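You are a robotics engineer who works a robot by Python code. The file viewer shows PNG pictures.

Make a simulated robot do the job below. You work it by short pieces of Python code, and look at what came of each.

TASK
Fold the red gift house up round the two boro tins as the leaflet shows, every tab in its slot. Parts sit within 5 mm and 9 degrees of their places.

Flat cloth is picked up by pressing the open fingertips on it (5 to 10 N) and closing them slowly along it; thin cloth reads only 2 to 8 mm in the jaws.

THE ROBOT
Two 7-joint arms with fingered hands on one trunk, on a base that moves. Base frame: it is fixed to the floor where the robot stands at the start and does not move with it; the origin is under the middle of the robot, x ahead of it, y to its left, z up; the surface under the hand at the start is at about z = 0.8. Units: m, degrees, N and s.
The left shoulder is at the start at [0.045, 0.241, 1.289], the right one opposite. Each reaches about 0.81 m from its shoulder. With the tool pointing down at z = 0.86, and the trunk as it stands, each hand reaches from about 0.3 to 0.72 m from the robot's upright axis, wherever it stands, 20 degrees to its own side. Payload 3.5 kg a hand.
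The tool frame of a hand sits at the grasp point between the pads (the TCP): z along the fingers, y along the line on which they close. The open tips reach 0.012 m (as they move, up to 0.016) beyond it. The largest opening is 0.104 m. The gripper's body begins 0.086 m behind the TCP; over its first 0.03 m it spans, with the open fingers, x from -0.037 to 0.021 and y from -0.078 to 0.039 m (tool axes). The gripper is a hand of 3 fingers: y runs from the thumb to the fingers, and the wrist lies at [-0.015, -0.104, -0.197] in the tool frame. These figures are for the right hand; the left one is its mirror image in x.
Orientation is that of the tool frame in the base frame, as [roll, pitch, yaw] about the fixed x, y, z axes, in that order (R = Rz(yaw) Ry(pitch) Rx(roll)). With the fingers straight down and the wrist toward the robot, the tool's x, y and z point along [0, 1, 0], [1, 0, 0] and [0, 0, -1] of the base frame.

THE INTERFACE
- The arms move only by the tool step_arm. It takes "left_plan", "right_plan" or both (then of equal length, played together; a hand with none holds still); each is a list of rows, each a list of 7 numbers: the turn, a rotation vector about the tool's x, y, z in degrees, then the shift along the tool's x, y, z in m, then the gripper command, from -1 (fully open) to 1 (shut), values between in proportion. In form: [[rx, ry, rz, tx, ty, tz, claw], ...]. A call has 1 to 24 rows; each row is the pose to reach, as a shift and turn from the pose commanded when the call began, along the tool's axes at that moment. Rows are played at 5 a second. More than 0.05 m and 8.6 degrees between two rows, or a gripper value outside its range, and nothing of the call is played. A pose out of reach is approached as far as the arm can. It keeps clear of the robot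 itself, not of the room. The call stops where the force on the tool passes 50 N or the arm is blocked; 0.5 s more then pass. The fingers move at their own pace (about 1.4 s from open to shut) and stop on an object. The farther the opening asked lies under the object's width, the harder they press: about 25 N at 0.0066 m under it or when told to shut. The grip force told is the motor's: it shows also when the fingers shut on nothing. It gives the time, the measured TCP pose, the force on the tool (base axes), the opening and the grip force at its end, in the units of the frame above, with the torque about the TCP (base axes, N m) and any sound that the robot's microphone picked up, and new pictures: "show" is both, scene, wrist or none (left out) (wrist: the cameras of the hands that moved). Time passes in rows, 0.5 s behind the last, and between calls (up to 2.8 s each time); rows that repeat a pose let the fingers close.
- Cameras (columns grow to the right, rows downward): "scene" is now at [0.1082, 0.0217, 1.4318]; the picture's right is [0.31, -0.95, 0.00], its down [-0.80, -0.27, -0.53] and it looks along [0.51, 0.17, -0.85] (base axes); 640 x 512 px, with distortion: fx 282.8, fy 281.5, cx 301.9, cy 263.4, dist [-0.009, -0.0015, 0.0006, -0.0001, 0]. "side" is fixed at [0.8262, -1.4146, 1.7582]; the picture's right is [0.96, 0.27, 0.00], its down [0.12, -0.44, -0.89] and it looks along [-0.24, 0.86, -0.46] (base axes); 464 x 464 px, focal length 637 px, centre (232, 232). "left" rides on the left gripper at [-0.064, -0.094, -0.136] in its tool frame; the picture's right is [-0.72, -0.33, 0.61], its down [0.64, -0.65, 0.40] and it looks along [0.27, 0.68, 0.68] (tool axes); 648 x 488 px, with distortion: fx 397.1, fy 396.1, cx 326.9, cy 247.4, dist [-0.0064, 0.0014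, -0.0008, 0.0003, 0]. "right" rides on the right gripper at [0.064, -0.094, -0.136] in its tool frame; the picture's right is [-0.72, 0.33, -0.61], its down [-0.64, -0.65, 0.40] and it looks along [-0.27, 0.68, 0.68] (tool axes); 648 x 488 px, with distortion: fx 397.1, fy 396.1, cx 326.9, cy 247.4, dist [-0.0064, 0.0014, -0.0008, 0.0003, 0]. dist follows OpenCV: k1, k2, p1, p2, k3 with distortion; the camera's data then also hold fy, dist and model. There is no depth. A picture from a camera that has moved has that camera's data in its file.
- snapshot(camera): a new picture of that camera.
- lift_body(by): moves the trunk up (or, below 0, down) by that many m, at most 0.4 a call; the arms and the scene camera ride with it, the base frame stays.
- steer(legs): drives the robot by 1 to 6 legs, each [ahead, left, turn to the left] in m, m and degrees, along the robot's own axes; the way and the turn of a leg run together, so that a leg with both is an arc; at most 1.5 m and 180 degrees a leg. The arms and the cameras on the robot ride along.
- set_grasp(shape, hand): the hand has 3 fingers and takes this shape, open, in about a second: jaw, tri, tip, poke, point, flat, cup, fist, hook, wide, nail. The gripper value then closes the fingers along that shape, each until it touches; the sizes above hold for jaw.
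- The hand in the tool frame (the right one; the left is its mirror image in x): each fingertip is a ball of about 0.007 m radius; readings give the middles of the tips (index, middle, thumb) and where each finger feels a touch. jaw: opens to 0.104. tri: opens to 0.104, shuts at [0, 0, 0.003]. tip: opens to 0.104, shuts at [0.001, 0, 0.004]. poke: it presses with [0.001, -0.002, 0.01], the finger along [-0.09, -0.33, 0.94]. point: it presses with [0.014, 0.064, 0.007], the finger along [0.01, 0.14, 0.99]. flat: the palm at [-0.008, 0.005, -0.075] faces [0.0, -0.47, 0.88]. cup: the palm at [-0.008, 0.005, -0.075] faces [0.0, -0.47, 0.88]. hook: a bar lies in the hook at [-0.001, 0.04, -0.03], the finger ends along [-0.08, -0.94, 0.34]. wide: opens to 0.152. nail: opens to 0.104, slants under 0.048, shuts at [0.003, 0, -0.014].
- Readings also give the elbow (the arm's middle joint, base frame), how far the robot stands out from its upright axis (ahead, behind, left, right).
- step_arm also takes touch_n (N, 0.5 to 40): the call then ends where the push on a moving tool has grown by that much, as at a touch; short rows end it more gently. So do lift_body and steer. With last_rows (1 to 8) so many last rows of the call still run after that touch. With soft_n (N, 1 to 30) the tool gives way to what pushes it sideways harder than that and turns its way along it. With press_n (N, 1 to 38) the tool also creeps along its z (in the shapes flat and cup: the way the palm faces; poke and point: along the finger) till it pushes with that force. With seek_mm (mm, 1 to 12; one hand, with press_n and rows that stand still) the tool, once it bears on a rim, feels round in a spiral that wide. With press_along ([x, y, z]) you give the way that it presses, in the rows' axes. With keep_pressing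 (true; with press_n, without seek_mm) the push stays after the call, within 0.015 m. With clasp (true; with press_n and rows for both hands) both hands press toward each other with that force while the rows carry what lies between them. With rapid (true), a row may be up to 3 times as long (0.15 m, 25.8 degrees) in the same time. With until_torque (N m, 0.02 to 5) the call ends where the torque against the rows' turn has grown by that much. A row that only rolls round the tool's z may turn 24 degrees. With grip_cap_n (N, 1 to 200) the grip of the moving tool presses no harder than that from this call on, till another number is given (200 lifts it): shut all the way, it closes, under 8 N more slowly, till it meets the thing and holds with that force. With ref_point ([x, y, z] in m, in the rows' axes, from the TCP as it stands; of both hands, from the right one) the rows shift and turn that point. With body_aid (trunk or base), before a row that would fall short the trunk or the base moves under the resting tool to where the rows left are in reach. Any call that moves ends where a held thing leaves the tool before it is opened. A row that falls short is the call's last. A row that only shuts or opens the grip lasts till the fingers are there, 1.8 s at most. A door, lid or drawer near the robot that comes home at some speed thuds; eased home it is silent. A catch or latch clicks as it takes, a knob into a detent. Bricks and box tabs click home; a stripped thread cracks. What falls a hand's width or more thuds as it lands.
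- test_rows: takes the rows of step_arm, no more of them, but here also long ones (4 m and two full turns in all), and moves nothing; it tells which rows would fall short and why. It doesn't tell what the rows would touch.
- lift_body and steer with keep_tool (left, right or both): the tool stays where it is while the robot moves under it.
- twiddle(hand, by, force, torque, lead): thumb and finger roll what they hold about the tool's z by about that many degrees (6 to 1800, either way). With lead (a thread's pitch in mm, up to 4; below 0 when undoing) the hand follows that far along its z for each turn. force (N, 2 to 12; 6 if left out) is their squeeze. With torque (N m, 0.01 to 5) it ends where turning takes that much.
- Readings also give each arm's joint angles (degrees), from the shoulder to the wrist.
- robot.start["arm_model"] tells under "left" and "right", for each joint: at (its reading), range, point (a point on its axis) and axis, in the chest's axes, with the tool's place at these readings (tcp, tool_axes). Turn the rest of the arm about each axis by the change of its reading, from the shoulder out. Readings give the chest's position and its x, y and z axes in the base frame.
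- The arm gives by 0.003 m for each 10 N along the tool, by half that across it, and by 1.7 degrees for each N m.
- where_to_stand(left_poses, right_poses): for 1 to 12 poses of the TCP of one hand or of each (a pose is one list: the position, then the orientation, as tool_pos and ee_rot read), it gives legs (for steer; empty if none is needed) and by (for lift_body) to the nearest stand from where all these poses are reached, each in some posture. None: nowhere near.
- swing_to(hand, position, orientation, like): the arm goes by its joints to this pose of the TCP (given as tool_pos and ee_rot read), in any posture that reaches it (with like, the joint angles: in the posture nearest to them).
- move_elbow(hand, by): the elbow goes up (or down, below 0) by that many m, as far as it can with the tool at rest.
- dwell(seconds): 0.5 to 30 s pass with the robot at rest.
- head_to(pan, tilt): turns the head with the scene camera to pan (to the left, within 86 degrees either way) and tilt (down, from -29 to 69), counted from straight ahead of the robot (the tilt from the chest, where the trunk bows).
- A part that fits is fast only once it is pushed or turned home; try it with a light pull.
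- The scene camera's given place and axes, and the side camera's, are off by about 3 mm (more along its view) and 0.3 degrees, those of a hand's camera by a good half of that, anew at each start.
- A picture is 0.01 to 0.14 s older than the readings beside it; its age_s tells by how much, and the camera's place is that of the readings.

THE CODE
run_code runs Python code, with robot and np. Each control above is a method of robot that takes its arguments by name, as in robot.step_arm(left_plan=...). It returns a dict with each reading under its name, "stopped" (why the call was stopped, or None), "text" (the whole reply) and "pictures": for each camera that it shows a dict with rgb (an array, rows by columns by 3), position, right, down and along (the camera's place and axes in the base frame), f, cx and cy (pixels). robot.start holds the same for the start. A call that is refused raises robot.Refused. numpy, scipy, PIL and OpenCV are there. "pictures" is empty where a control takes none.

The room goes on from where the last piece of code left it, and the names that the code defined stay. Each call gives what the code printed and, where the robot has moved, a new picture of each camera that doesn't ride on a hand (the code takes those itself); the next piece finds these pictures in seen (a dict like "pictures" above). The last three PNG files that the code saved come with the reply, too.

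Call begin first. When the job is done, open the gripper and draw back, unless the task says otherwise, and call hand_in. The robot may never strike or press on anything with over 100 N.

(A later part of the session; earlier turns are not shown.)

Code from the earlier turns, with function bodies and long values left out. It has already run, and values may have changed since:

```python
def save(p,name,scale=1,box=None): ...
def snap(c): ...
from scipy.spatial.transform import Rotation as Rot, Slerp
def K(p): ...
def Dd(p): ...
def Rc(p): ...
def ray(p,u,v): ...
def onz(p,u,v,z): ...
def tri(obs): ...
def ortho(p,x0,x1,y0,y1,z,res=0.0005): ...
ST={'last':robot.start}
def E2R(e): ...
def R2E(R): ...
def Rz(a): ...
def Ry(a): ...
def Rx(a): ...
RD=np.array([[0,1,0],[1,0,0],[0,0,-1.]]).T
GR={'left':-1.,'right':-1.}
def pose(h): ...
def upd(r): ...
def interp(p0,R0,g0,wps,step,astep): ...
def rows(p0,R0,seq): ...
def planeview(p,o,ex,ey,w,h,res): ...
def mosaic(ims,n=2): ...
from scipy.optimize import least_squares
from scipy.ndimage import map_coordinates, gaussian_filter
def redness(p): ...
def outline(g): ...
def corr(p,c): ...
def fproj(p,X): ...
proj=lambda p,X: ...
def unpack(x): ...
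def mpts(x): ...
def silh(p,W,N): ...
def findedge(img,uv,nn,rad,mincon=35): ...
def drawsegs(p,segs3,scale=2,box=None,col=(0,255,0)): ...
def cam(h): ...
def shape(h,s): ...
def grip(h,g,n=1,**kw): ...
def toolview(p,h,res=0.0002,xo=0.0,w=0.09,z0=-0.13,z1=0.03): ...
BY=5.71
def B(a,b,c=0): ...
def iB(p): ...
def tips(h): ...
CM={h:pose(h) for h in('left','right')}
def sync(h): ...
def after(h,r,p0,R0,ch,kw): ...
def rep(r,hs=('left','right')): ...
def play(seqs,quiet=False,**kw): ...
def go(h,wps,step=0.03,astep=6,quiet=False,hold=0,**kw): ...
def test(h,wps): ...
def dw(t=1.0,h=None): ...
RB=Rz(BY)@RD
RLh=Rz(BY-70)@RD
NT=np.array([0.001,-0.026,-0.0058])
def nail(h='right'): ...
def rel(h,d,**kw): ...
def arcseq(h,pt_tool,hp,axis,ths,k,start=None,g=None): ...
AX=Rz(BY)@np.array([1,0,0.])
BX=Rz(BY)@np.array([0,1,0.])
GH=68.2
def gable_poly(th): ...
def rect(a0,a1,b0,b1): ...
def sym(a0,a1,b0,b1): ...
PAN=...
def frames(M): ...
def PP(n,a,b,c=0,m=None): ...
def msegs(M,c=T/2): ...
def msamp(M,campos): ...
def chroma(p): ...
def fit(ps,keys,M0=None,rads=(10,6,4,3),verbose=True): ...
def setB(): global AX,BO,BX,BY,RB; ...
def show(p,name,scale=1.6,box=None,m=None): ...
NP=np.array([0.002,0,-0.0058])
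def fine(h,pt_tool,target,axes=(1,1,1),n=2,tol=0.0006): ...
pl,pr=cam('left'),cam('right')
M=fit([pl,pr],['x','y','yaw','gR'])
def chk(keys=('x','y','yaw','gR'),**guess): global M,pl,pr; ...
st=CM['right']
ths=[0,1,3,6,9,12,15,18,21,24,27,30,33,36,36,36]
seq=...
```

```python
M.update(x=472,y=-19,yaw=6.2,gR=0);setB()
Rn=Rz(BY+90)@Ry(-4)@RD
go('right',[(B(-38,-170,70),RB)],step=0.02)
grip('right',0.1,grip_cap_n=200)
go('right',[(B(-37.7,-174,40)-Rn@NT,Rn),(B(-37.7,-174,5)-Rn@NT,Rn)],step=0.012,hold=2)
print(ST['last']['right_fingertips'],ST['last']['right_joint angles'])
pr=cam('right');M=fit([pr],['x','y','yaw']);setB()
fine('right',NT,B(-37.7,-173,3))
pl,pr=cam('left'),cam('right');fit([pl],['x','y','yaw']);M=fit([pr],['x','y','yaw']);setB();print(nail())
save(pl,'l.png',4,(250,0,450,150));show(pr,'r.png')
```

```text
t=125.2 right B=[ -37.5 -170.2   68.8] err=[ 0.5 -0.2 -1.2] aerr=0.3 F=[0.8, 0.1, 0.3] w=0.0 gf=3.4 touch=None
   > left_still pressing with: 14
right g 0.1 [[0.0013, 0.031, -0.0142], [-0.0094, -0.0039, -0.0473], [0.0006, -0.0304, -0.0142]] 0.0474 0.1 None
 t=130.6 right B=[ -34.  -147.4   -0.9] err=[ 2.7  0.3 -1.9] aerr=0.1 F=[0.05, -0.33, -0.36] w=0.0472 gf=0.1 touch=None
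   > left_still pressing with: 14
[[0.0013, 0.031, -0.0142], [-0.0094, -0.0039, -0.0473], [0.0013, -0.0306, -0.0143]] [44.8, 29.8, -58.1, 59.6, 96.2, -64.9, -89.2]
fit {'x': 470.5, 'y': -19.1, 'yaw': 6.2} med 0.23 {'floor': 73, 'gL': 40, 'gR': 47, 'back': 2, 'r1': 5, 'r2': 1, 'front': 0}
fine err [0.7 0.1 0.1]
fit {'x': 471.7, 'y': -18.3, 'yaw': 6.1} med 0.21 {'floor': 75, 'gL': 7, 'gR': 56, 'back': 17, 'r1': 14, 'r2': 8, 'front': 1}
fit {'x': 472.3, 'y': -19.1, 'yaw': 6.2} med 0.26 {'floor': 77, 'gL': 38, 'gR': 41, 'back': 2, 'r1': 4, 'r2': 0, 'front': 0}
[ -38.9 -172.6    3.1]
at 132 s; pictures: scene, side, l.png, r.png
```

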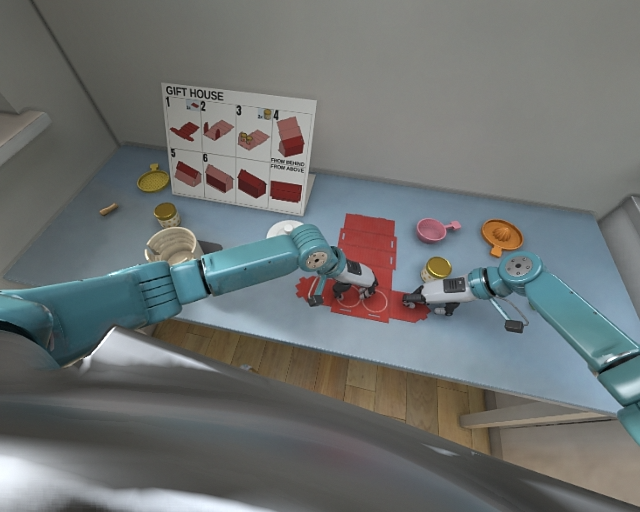

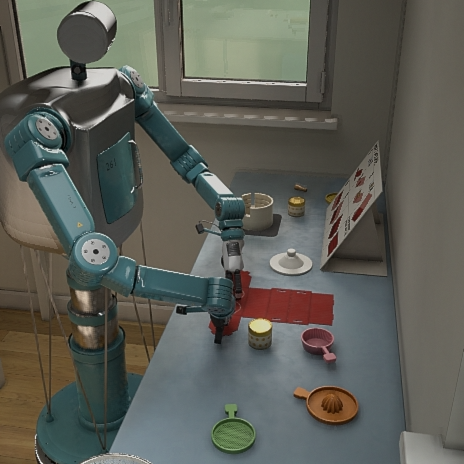

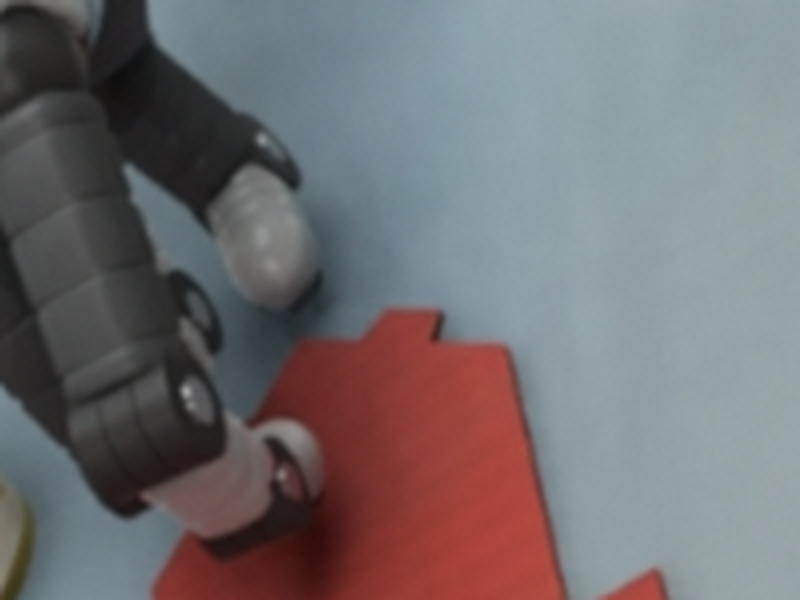

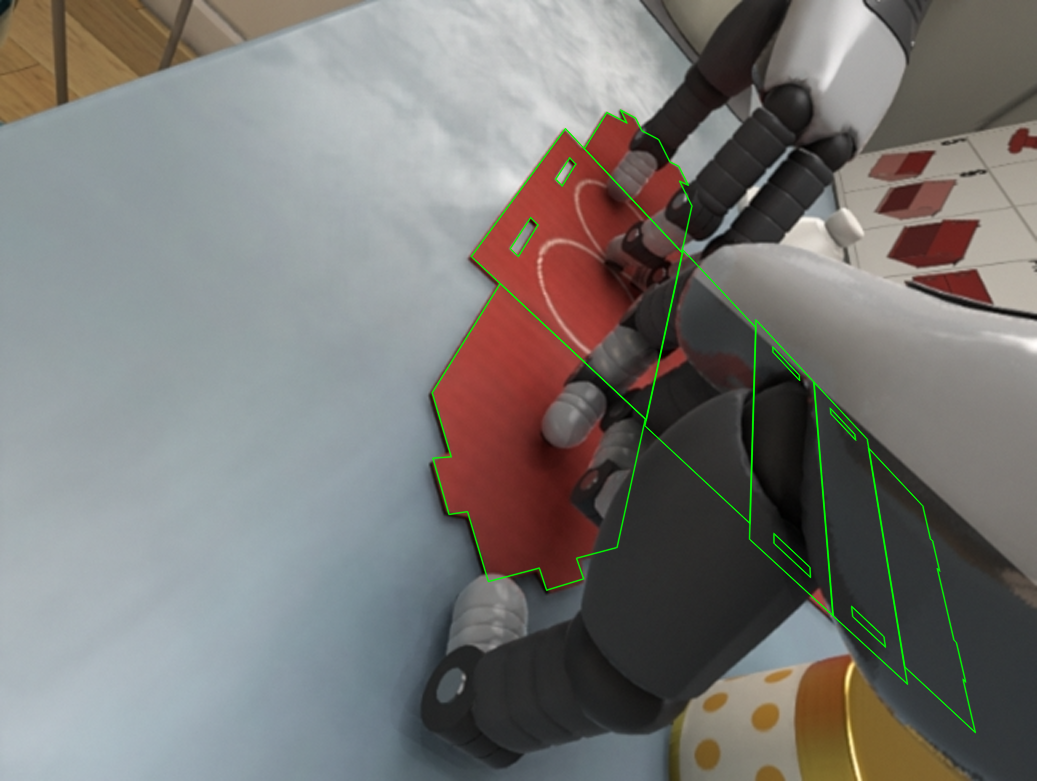

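```python
rel('right',AX*0.001,quiet=True)
def lower(h,f=1.5,n=10,d=0.0007):
    for i in range(n):
        r=rel(h,[0,0,-d],hold=3,quiet=True)
        if r[h+'_mean force'][2]>f: break
    rep(r,h)
rel('right',[0,0,-0.002],quiet=True);lower('right')
rel('right',BX*0.005,step=0.001,hold=2)
def push(h,seq,dirw,f,**kw):
    d=CM[h][1].T@np.array(dirw);return play({h:seq},press_n=f,press_along=list(map(float,d)),**kw)
def still(h,n): return [(CM[h][0],CM[h][1],GR[h])]*n
push('right',still('right',10),BX,4);print(nail())
pl,pr=cam('left'),cam('right');fit([pl],['x','y','yaw']);M=fit([pr],['x','y','yaw','gR']);print(nail())
save(pl,'l.png',4,(250,0,450,150));save(pr,'r.png',4,(200,280,420,440))
```

```text
t=138.1 right B=[ -39.1 -146.    -4. ] err=[0.6 1.4 1.5] aerr=0.2 F=[-0.98, -0.88, 4.09] w=0.0475 gf=0.1 touch=[None, None, [-0.0015, -0.0262, -0.0062]]
   > left_still pressing with: 14
 t=139.9 right B=[ -37.7 -141.8   -4.3] err=[2.  0.6 1.2] aerr=0.2 F=[-0.02, -1.55, 3.72] w=0.0477 gf=0.0 touch=[None, None, [-0.0032, -0.0266, -0.0058]]
   > left_still pressing with: 14
 t=142.2 right B=[ -38.1 -140.4   -4.7] err=[ 1.7 -1.2  0.8] aerr=0.3 F=[0.43, -3.53, 3.68] w=0.0475 gf=0.0 touch=[None, None, [-0.0015, -0.0265, -0.0072]]
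   > left_still pressing with: 14
[ -39.2 -166.7   -0.6]
fit {'x': 471.8, 'y': -18.3, 'yaw': 6.1} med 0.28 {'floor': 77, 'gL': 7, 'gR': 56, 'back': 17, 'r1': 14, 'r2': 8, 'front': 0}
fit {'x': 471.9, 'y': -18.7, 'yaw': 6.1, 'gR': 0.4} med 0.17 {'floor': 76, 'gL': 39, 'gR': 40, 'back': 2, 'r1': 5, 'r2': 0, 'front': 0}
[ -39.2 -166.7   -0.6]
at 142 s; pictures: scene, side, l.png, r.png
```

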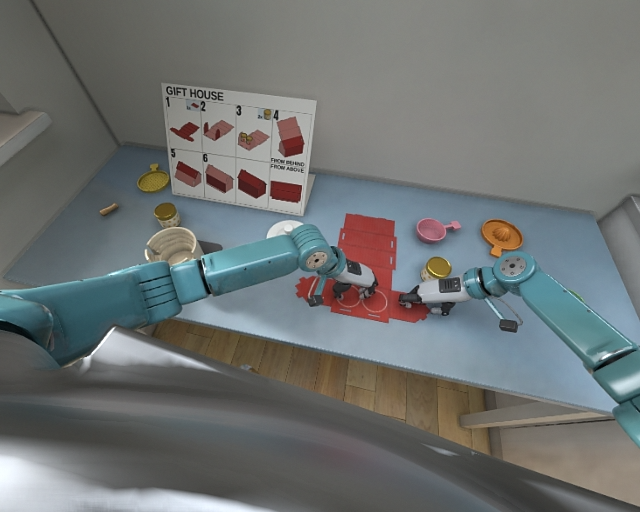

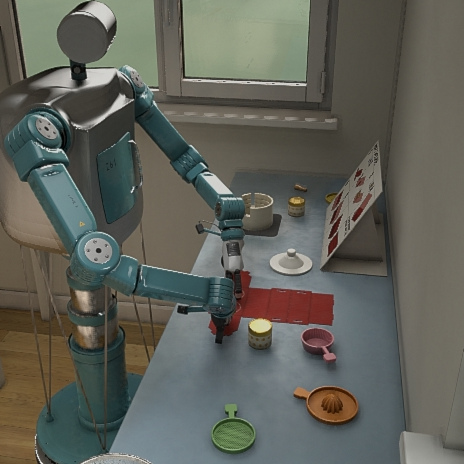

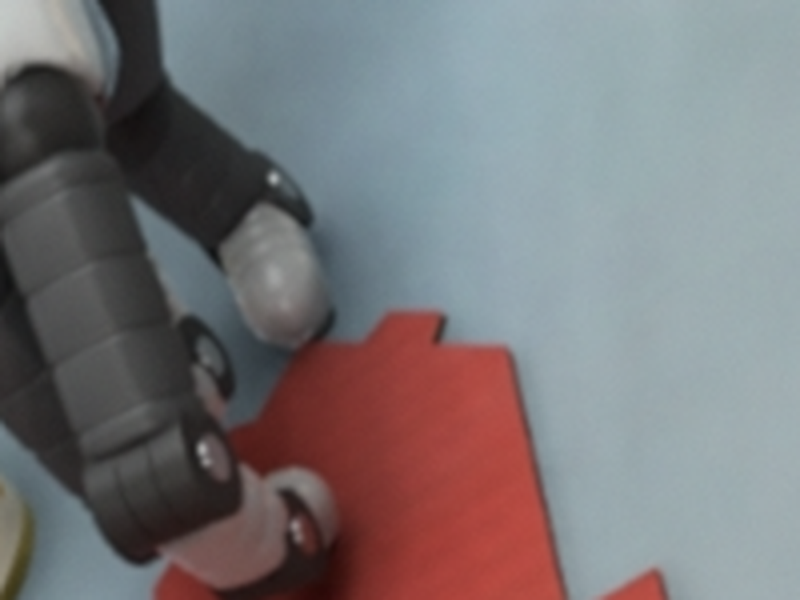

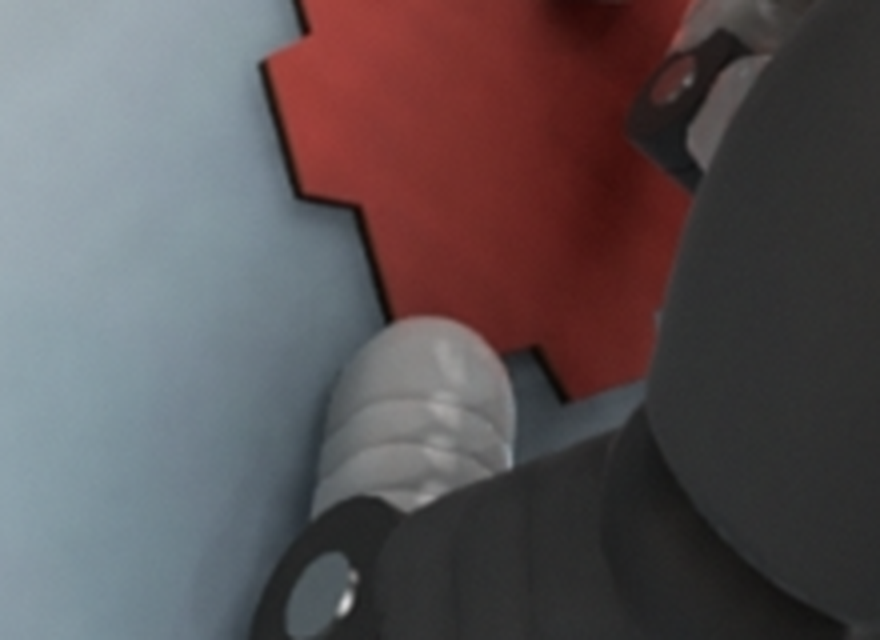

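```python
def liftseg(h,pt,hp,axis,dth,k,f,st=2):
    p0,R0=CM[h];q=p0+R0@pt-hp;q-=axis*(q@axis);d=-Rot.from_rotvec(axis*np.radians(dth/2)).as_matrix()@q;d/=np.linalg.norm(d)
    ths=list(np.arange(st,dth+.01,st))+[dth]
    return push(h,arcseq(h,pt,hp,axis,ths,k),d,f)
ims=[]
for i in range(4):
    r=liftseg('right',NT,B(-38,-68.2,0.5),-AX,12,0.4,4)
    n=nail();th=np.degrees(np.arctan2(n[2],-68.2-n[1]));print(n,th,np.hypot(n[2],n[1]+68.2))
    pr=cam('right');M=fit([pr],['x','y','yaw','gR'],dict(M,gR=th));ims.append(pr)
    if np.linalg.norm(r['right_contact_force'])<1.5 or abs(M['gR']-th)>5: break
save(mosaic(ims),'r.png');show(cam('left'),'l.png')
```

```text
t=144.0 right B=[ -37.4 -138.6   11.6] err=[ 2.3 -1.4 -0.9] aerr=0.4 F=[0.2, -2.9, -0.2] w=0.0476 gf=0.2 touch=[None, None, [0.0009, -0.0272, -0.006]]
   > left_still pressing with: 14
[ -38.5 -164.6   17.7] 10.404191122883002 98.01147891956329
fit {'x': 471.6, 'y': -19.3, 'yaw': 6.1, 'gR': 12.4} med 0.26 {'floor': 75, 'gL': 40, 'gR': 37, 'back': 5, 'r1': 5, 'r2': 11, 'front': 0}
 t=145.7 right B=[ -38.3 -132.8   28.9] err=[ 1.5 -1.5 -0.5] aerr=0.3 F=[1.3, -4.0, 1.0] w=0.0479 gf=0.1 touch=[None, None, [0.0002, -0.0271, -0.0058]]
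   > left_still pressing with: 14
[ -39.4 -158.1   37.3] 22.53382851458432 97.33087896448896
fit {'x': 471.3, 'y': -20.4, 'yaw': 6.1, 'gR': 24.6} med 0.18 {'floor': 76, 'gL': 38, 'gR': 38, 'back': 2, 'r1': 3, 'r2': 28, 'front': 11}
 t=147.3 right B=[ -37.3 -124.7   46. ] err=[ 2.5 -1.2  0.4] aerr=0.5 F=[0.2, -3.4, 1.5] w=0.0467 gf=0.0 touch=[None, None, [0.0003, -0.0262, -0.0071]]
   > left_still pressing with: 14
[ -38.5 -149.2   56.3] 34.801685280360616 98.64425984313532
fit {'x': 471.1, 'y': -19.3, 'yaw': 6.0, 'gR': 36.5} med 0.15 {'floor': 79, 'gL': 39, 'gR': 46, 'back': 0, 'r1': 1, 'r2': 34, 'front': 19}
 t=149.2 right B=[ -37.4 -110.5   59.4] err=[ 2.3 -0.3  1.4] aerr=0.2 F=[0.5, -1.8, 1.8] w=0.0474 gf=0.1 touch=[None, None, [0.0001, -0.0256, -0.0094]]
   > left_still pressing with: 14
[ -38.5 -134.    71.8] 47.496780849236345 97.39034859779484
fit {'x': 472.0, 'y': -19.6, 'yaw': 6.1, 'gR': 49.2} med 0.13 {'floor': 77, 'gL': 28, 'gR': 45, 'back': 8, 'r1': 2, 'r2': 32, 'front': 14}
at 149 s; pictures: scene, side, r.png, l.png
```

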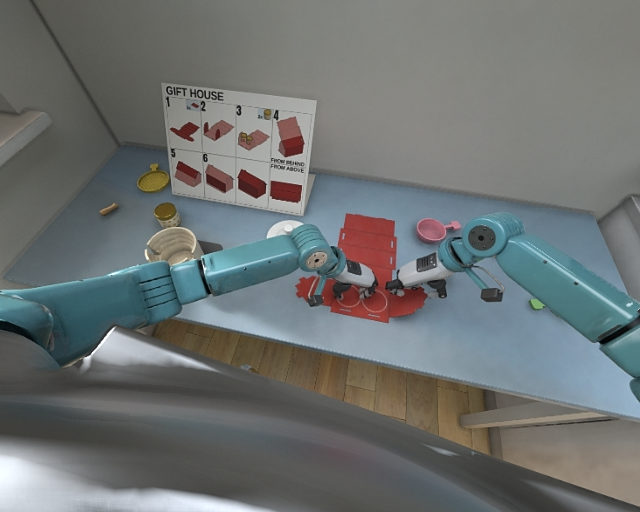

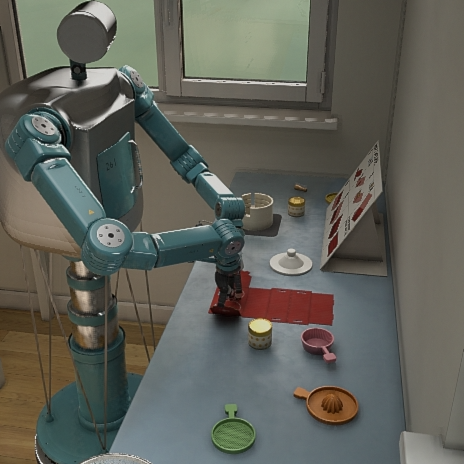

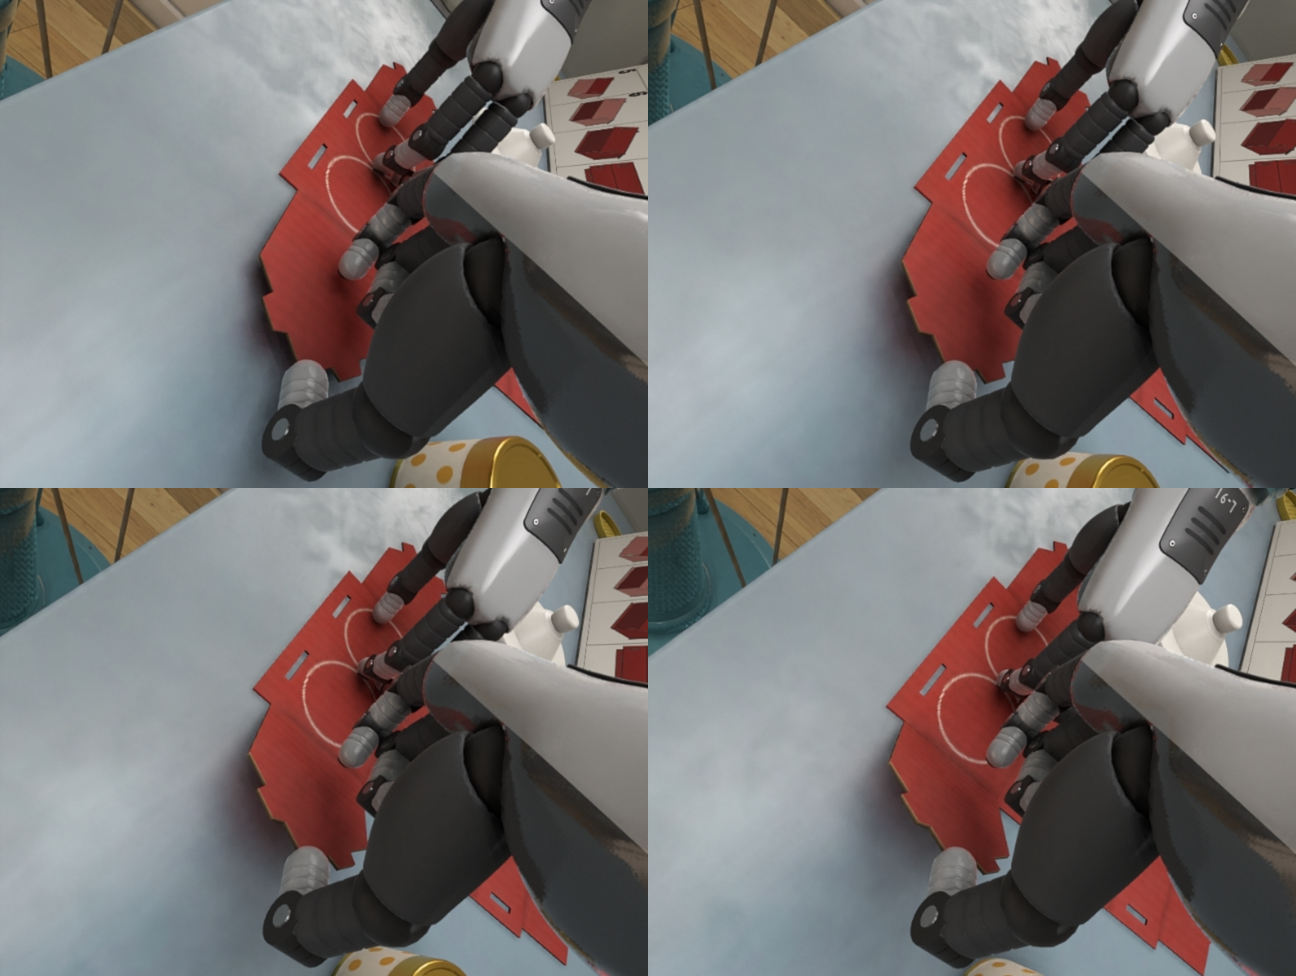

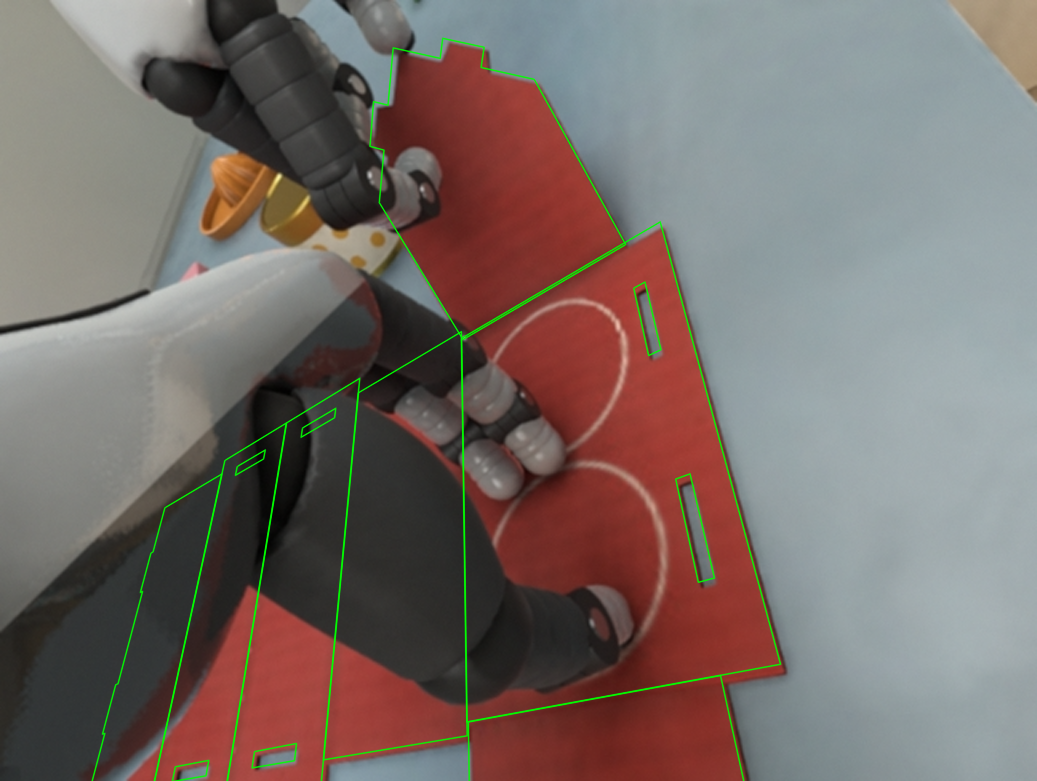

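```python
r=liftseg('right',NT,B(-38,-68.2,0.5),-AX,8,0.0,4)
n=nail();th=np.degrees(np.arctan2(n[2],-68.2-n[1]));pr=cam('right');M=fit([pr],['x','y','yaw','gR'],dict(M,gR=th))
# ease back along the arc, watching where the gable stays
def backoff(h,pt,hp,axis,dth,k,dr,st=3):
    p0,R0=CM[h];q=p0+R0@pt-hp;q-=axis*(q@axis);q/=np.linalg.norm(q)
    return play({h:arcseq(h,pt,hp,axis,np.linspace(0,dth,max(2,int(abs(dth)/st)+1)),k,(p0+q*dr,R0))})
rel('right',Rz(BY)@np.array([0,-0.012,0.010]),step=0.003,hold=2)
def scan(ps,key,vals,m=None):
    m=dict(m or M);ims=[chroma(p) for p in ps];sc=[]
    for v in vals:
        m[key]=v;s=0
        for p,im in zip(ps,ims):
            W,N,D,nm=msamp(m,p['position']);uv=fproj(p,W);nn=fproj(p,W+N*1e-3)-uv;nn/=np.linalg.norm(nn,axis=1)[:,None]+1e-9
            a=map_coordinates(im,(uv-nn*3).T[::-1],order=1);b=map_coordinates(im,(uv+nn*3).T[::-1],order=1);s+=np.clip(a-b,0,60).sum()
        sc.append(s)
    m[key]=float(vals[int(np.argmax(sc))]);return m
pl,pr=cam('left'),cam('right');M=fit([pl,pr],['gR'],scan([pl,pr],'gR',np.arange(0,70,1.)))
dw(3);pl,pr=cam('left'),cam('right');M=fit([pl,pr],['gR'])
show(pl,'l.png');show(pr,'r.png')
```

```text
t=150.4 right B=[-39.7 -99.4  64.6] err=[ 0.1 -1.4  0.4] aerr=0.4 F=[-1.5, -2.7, 1.6] w=0.0474 gf=0.1 touch=[None, None, [0.0002, -0.0263, -0.0092]]
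   > left_still pressing with: 14
fit {'x': 471.8, 'y': -19.8, 'yaw': 6.0, 'gR': 57.0} med 0.12 {'floor': 78, 'gL': 28, 'gR': 41, 'back': 7, 'r1': 2, 'r2': 33, 'front': 9}
 t=152.1 right B=[ -38.5 -112.2   76.2] err=[ 1.2 -2.2  2. ] aerr=0.2 F=[-0.21, -0.1, 0.28] w=0.0473 gf=0.0 touch=None
   > left_still pressing with: 14
fit {'gR': 29.5} med 0.44 {'floor': 142, 'gL': 34, 'gR': 81, 'back': 11, 'r1': 3, 'r2': 29, 'front': 17}
fit {'gR': 29.5} med 0.49 {'floor': 139, 'gL': 33, 'gR': 82, 'back': 11, 'r1': 3, 'r2': 30, 'front': 17}
at 155 s; pictures: scene, side, l.png, r.png
```

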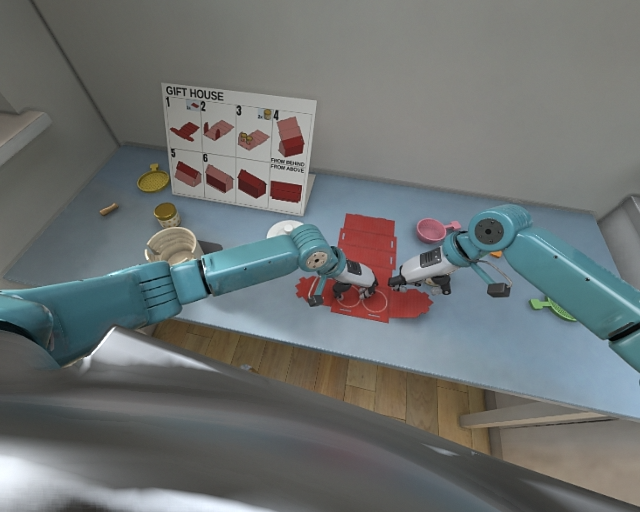

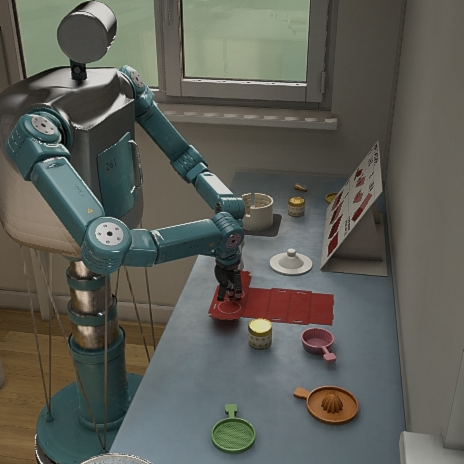

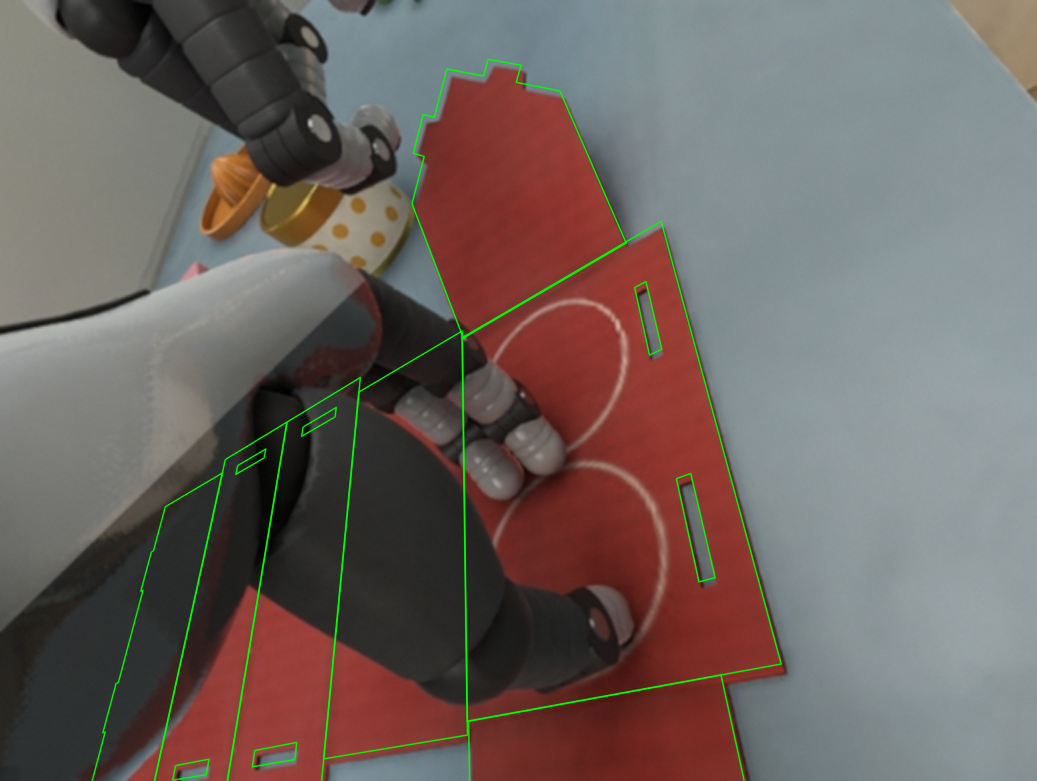

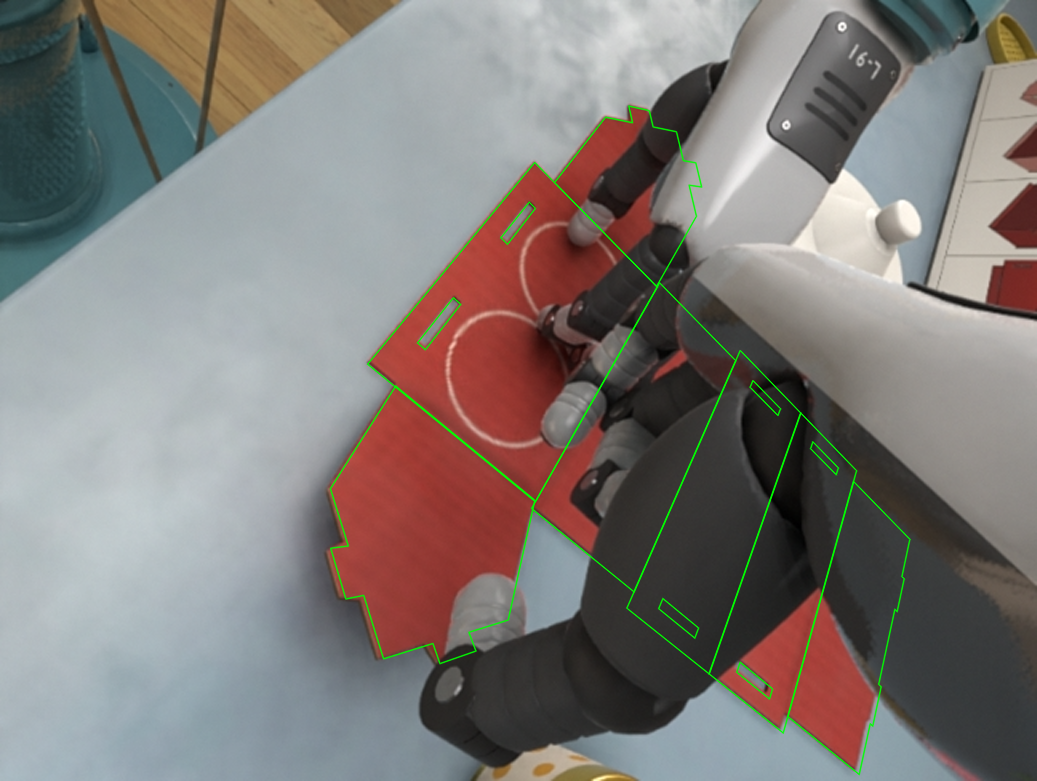

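```python
def fit(ps,keys,M0=None,rads=(10,6,4,3),verbose=True,free=True):
    m=dict(M0 or M);ims=[chroma(p) for p in ps];nk=len(keys);x=np.r_[[m[k] for k in keys],np.zeros(6*len(ps))];x0=x.copy()
    sc=np.array([1e-3]*3+[2.5e-3]*3)*(1 if free else 1e-3)
    def cams(x): return [corr(p,x[nk+6*i:nk+6*i+6]*sc) for i,p in enumerate(ps)]
    for rad in rads:
        obs=[]
        for p,im in zip(cams(x),ims):
            W,N,D,nm=msamp(m,p['position']);uv=fproj(p,W);d=fproj(p,W+D*1e-3)-uv;d/=np.linalg.norm(d,axis=1)[:,None]+1e-9;nn=np.stack([-d[:,1],d[:,0]],1);nn*=np.sign(((fproj(p,W+N*1e-3)-uv)*nn).sum(1))[:,None]
            rr=max(2.5,rad*(1 if 'hand' in p else 0.5));e,ok=findedge(im,uv,nn,rr,20);ok&=((W-p['position'])@p['along'])>0.03;obs.append((e,nn,ok))
        def res(x):
            mm=dict(m);mm.update(zip(keys,x[:nk]));o=[]
            for p,(e,nn,ok) in zip(cams(x),obs): o.append(((fproj(p,msamp(mm,p['position'])[0])-e)*nn).sum(1)[ok])
            o=np.concatenate(o);fs=max(0.8,rad/4);o=np.sign(o)*fs*np.sqrt(np.log1p((o/fs)**2))
            return np.r_[o,(x[:nk]-x0[:nk])*0.02,x[nk:]*1.5]
        s=least_squares(res,x,max_nfev=15,diff_step=None);x=s.x;m.update(zip(keys,map(float,x[:nk])))
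    for p,q in zip(ps,cams(x)): p['fitcam']={k:q[k] for k in('position','right','down','along')}
    if verbose: print('fit',{k:round(m[k],1) for k in keys},'med',round(float(np.median(np.abs(s.fun))),2),{n:int(sum((o[2]&(nm==n)).sum() for o in obs)) for n in PAN})
    return m
def show(p,name,scale=1.6,box=None,m=None): save(drawsegs(dict(p,**p.get('fitcam',{})),msegs(m or M),scale,box),name)
M=fit([pl,pr],['x','y','yaw','gR']);setB()
go('right',[(B(-38,-170,90),Rn),(B(-38,-190,80),RB)],step=0.015)
grip('right',0.95,grip_cap_n=5)
rel('left',[0,0,0.012],step=0.004);grip('left',0.55)
go('left',[(B(-40,43,20),RLh)],step=0.01)
r=go('left',[(B(-40,43,5),RLh)],step=0.002,touch_n=3)
r=go('left',[(None,None)],hold=5,press_n=10,keep_pressing=True)
BAR=np.array([0.003,0,-0.0145])
def gpt(side,th,r,off,a=-37.7):
    t=np.radians(th);return B(a,side*(GH+r*np.cos(t)+off*np.sin(t)),0.4+r*np.sin(t)-off*np.cos(t))
go('right',[(gpt(-1,29,86,11)-BX*0.022-RB@BAR,RB)],step=0.012,hold=1)
chk();show(pl,'l.png');show(pr,'r.png')
```

```text
fit {'x': 472.1, 'y': -18.1, 'yaw': 6.1, 'gR': 28.1} med 0.12 {'floor': 156, 'gL': 35, 'gR': 114, 'back': 27, 'r1': 14, 'r2': 37, 'front': 28}
 t=159.8 right B=[ -34.4 -191.3   81.4] err=[ 3.6 -1.3  1.4] aerr=0.4 F=[0.3, -0.9, -1.2] w=0.0473 gf=0.0 touch=None
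   > left_still pressing with: 14
right g 0.95 [[0.0035, 0.0085, -0.0143], [-0.0091, -0.0035, -0.0482], [0.0024, -0.0101, -0.0156]] 0.0037 0.0 None
 t=163.5 left B=[-43.4  27.6  19. ] err=[-0.5 -0.1 -0.8] aerr=0.2 F=[0.6, -0.8, 0.1] w=0.0438 gf=0.0 touch=None
left g 0.55 [[-0.0063, 0.0176, 0.005], [0.0103, 0.0191, 0.0042], [0.0007, -0.0191, 0.0029]] 0.0237 0.0 None
 t=165.4 left B=[-41.6  43.2  17.9] err=[-1.6  0.2 -2.1] aerr=0.2 F=[-0.2, -0.3, 0.3] w=0.0232 gf=0.0 touch=None
STOP: stopped in row 5 (left hand): the force on the tool changed by as much as was asked; the commanded pose now lies on the row's line, as far along as the tool got
 t=166.8 left B=[-41.2  42.7  13.3] err=[-1.2 -0.3  0. ] aerr=0.2 F=[-0.2, 0.1, 0.8] w=0.0234 gf=0.0 touch=[None, None, [-0.0042, -0.0226, 0.0117]]
 t=168.5 left B=[-40.6  40.9  14.2] err=[-0.6 -2.1  3. ] aerr=0.1 F=[-0.86, 1.04, 9.32] w=0.0233 gf=4.9 touch=[[-0.0096, 0.0185, 0.0113], None, [-0.0037, -0.0217, 0.0125]]
   > left_still pressing with: 10
STOP: stopped in row 2 (left hand): the held thing left the tool; the commanded pose is now the measured one
 t=169.3 right B=[ -36.1 -191.6   81. ] err=[ 1.9 -1.6  1. ] aerr=0.3 F=[0.3, 0.4, 0.1] w=0.0039 gf=0.1 touch=None
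   > left_still pressing with: 10
fit {'x': 472.9, 'y': -18.2, 'yaw': 6.2, 'gR': 27.9} med 0.14 {'floor': 77, 'gL': 22, 'gR': 118, 'back': 36, 'r1': 62, 'r2': 63, 'front': 37}
at 169 s; pictures: scene, side, l.png, r.png
```

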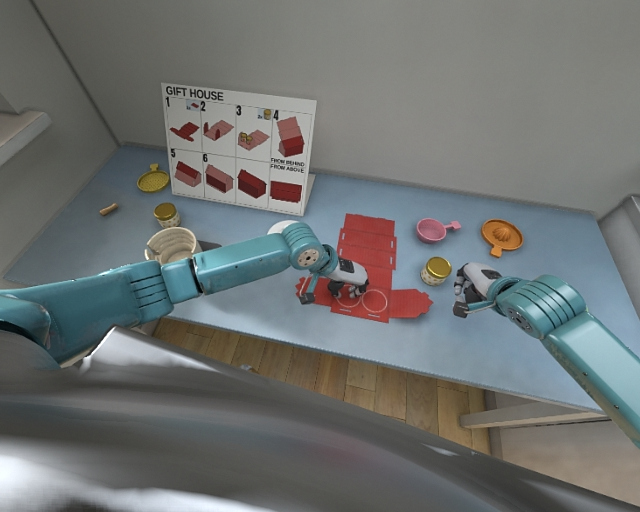

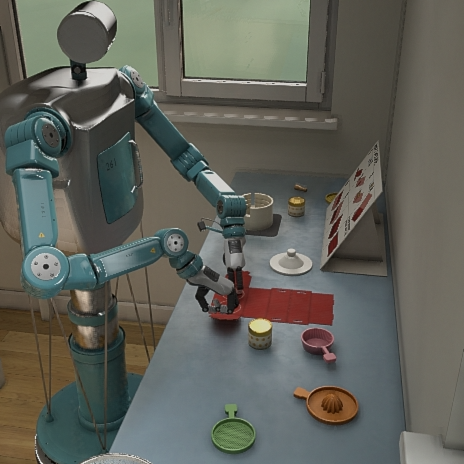

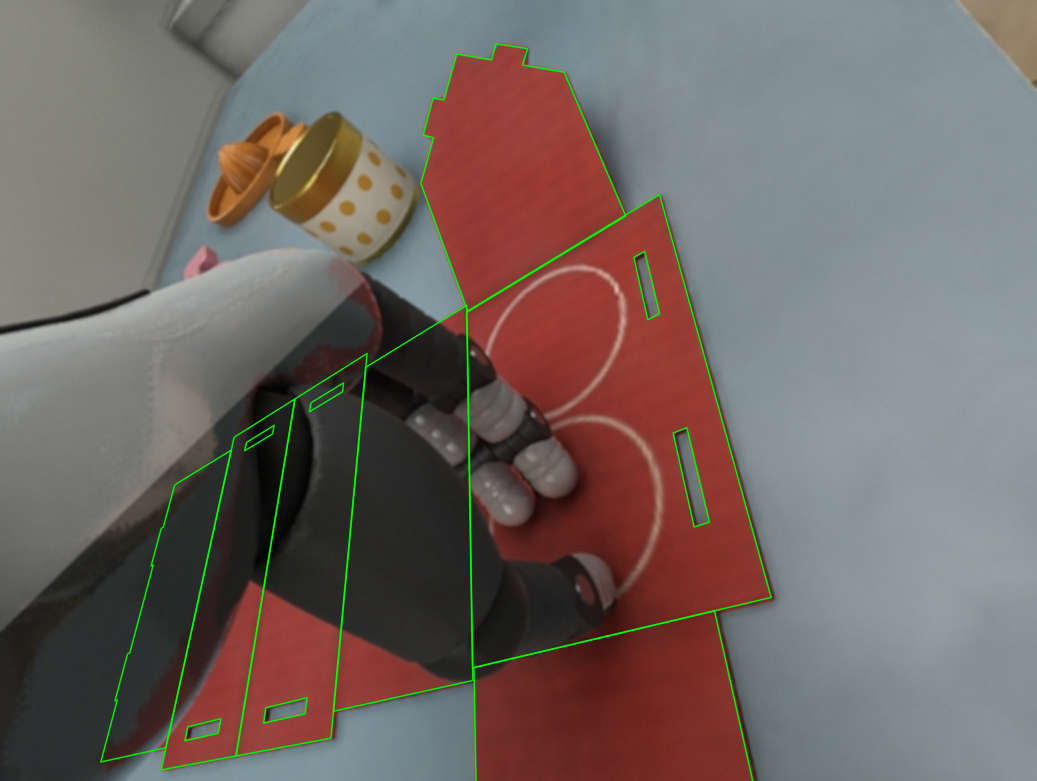

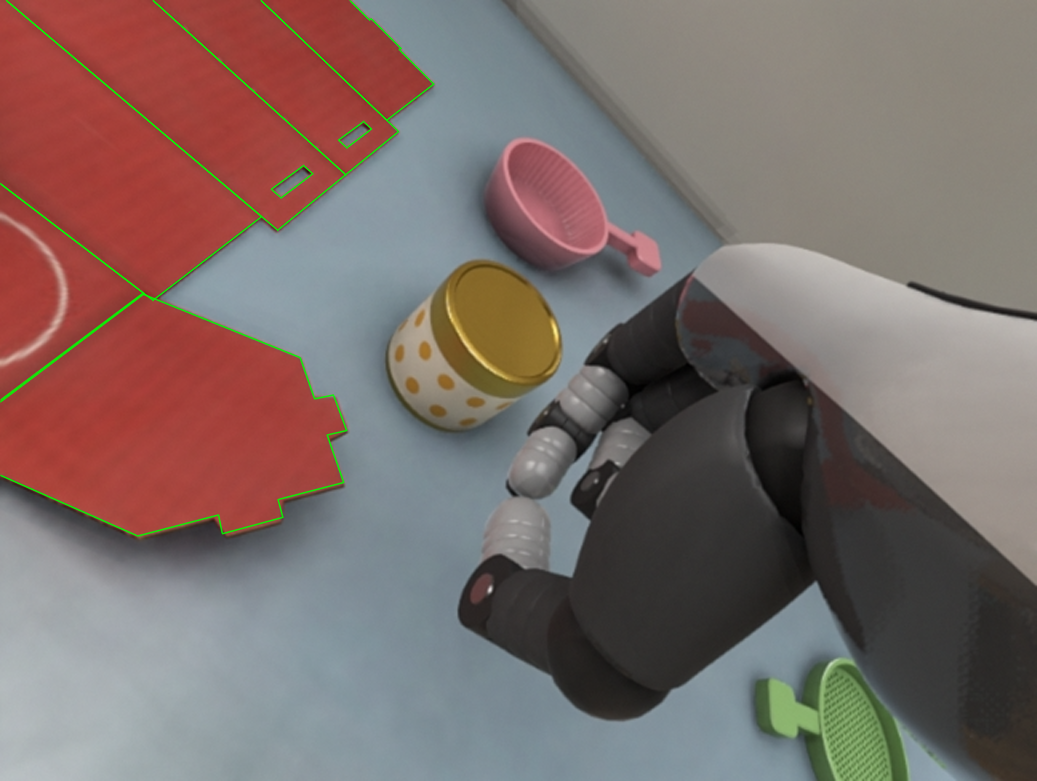

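```python
setB();sync('right');sync('left')
def after(h,r,p0,R0,ch,kw):
    GR[h]=ch[-1][2];pm,Rm=pose(h)
    if r['stopped']:
        best=None;prev=(p0,R0)
        for p,R,g in ch:
            for t in np.linspace(0,1,11):
                q=prev[0]+(p-prev[0])*t;Q=prev[1]@Rot.from_rotvec(Rot.from_matrix(prev[1].T@R).as_rotvec()*t).as_matrix()
                e=np.linalg.norm(q-pm)+0.05*Rot.from_matrix(Q.T@Rm).magnitude()
                if best is None or e<best[0]: best=(e,q,Q,g)
            prev=(p,R)
        CM[h]=(best[1],best[2]);GR[h]=best[3]
        if 'measured one' in r['stopped'] and h+' hand' in r['stopped']: CM[h]=(pm,Rm)
    else:
        CM[h]=(ch[-1][0],ch[-1][1])
        F=np.array(r.get(h+'_mean force',r[h+'_contact_force']))
        if 'press_n' not in kw and np.linalg.norm(F)<1.3 and np.linalg.norm(pm-CM[h][0])<0.006:
            CM[h]=(CM[h][0]+0.25*(pm-CM[h][0]),CM[h][1]@Rot.from_rotvec(0.25*Rot.from_matrix(CM[h][1].T@Rm).as_rotvec()).as_matrix())
    if 'press_n' in kw:
        z=R0@np.array(kw.get('press_along',[0,0,1.]));CM[h]=(CM[h][0]+z*((pm-CM[h][0])@z+0.0003*kw['press_n']),CM[h][1])
go('right',[(gpt(-1,28,86,11)-BX*0.022-RB@BAR,RB)],step=0.012,hold=1)
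go('right',[(gpt(-1,28,86,11)-RB@BAR,RB)],step=0.005,hold=1)
chk();save(pr,'a.png',1.6)
play({'right':[(gpt(-1,t,86,9)-RB@BAR,RB,GR['right']) for t in list(range(28,61,4))+[60,60]]})
chk(gR=60);show(pl,'l.png');show(pr,'r.png')
```

```text
t=171.4 right B=[ -38.6 -174.9   16.6] err=[-0.7 -0.5  0. ] aerr=0.3 F=[0.8, -0.3, -0.4] w=0.0039 gf=0.0 touch=None
   > left_still pressing with: 10
 t=173.1 right B=[ -39.1 -151.5   17.6] err=[-1.   0.6  0.8] aerr=0.3 F=[0.8, -0.6, -0.3] w=0.0039 gf=0.0 touch=[None, [-0.0048, 0.0041, -0.0301], None]
   > left_still pressing with: 10
fit {'x': 471.8, 'y': -18.8, 'yaw': 6.2, 'gR': 28.9} med 0.14 {'floor': 87, 'gL': 17, 'gR': 125, 'back': 34, 'r1': 62, 'r2': 63, 'front': 29}
 t=175.9 right B=[ -35.9 -123.1   56. ] err=[ 1.3 -0.8  0.1] aerr=0.2 F=[-0.06, -0.42, -0.41] w=0.0028 gf=0.1 touch=[None, None, [0.0078, -0.0187, -0.0209]]
   > left_still pressing with: 10
fit {'x': 472.2, 'y': -17.9, 'yaw': 6.2, 'gR': 59.9} med 0.13 {'floor': 107, 'gL': 18, 'gR': 113, 'back': 34, 'r1': 65, 'r2': 63, 'front': 50}
at 176 s; pictures: scene, side, a.png, l.png, r.png
```

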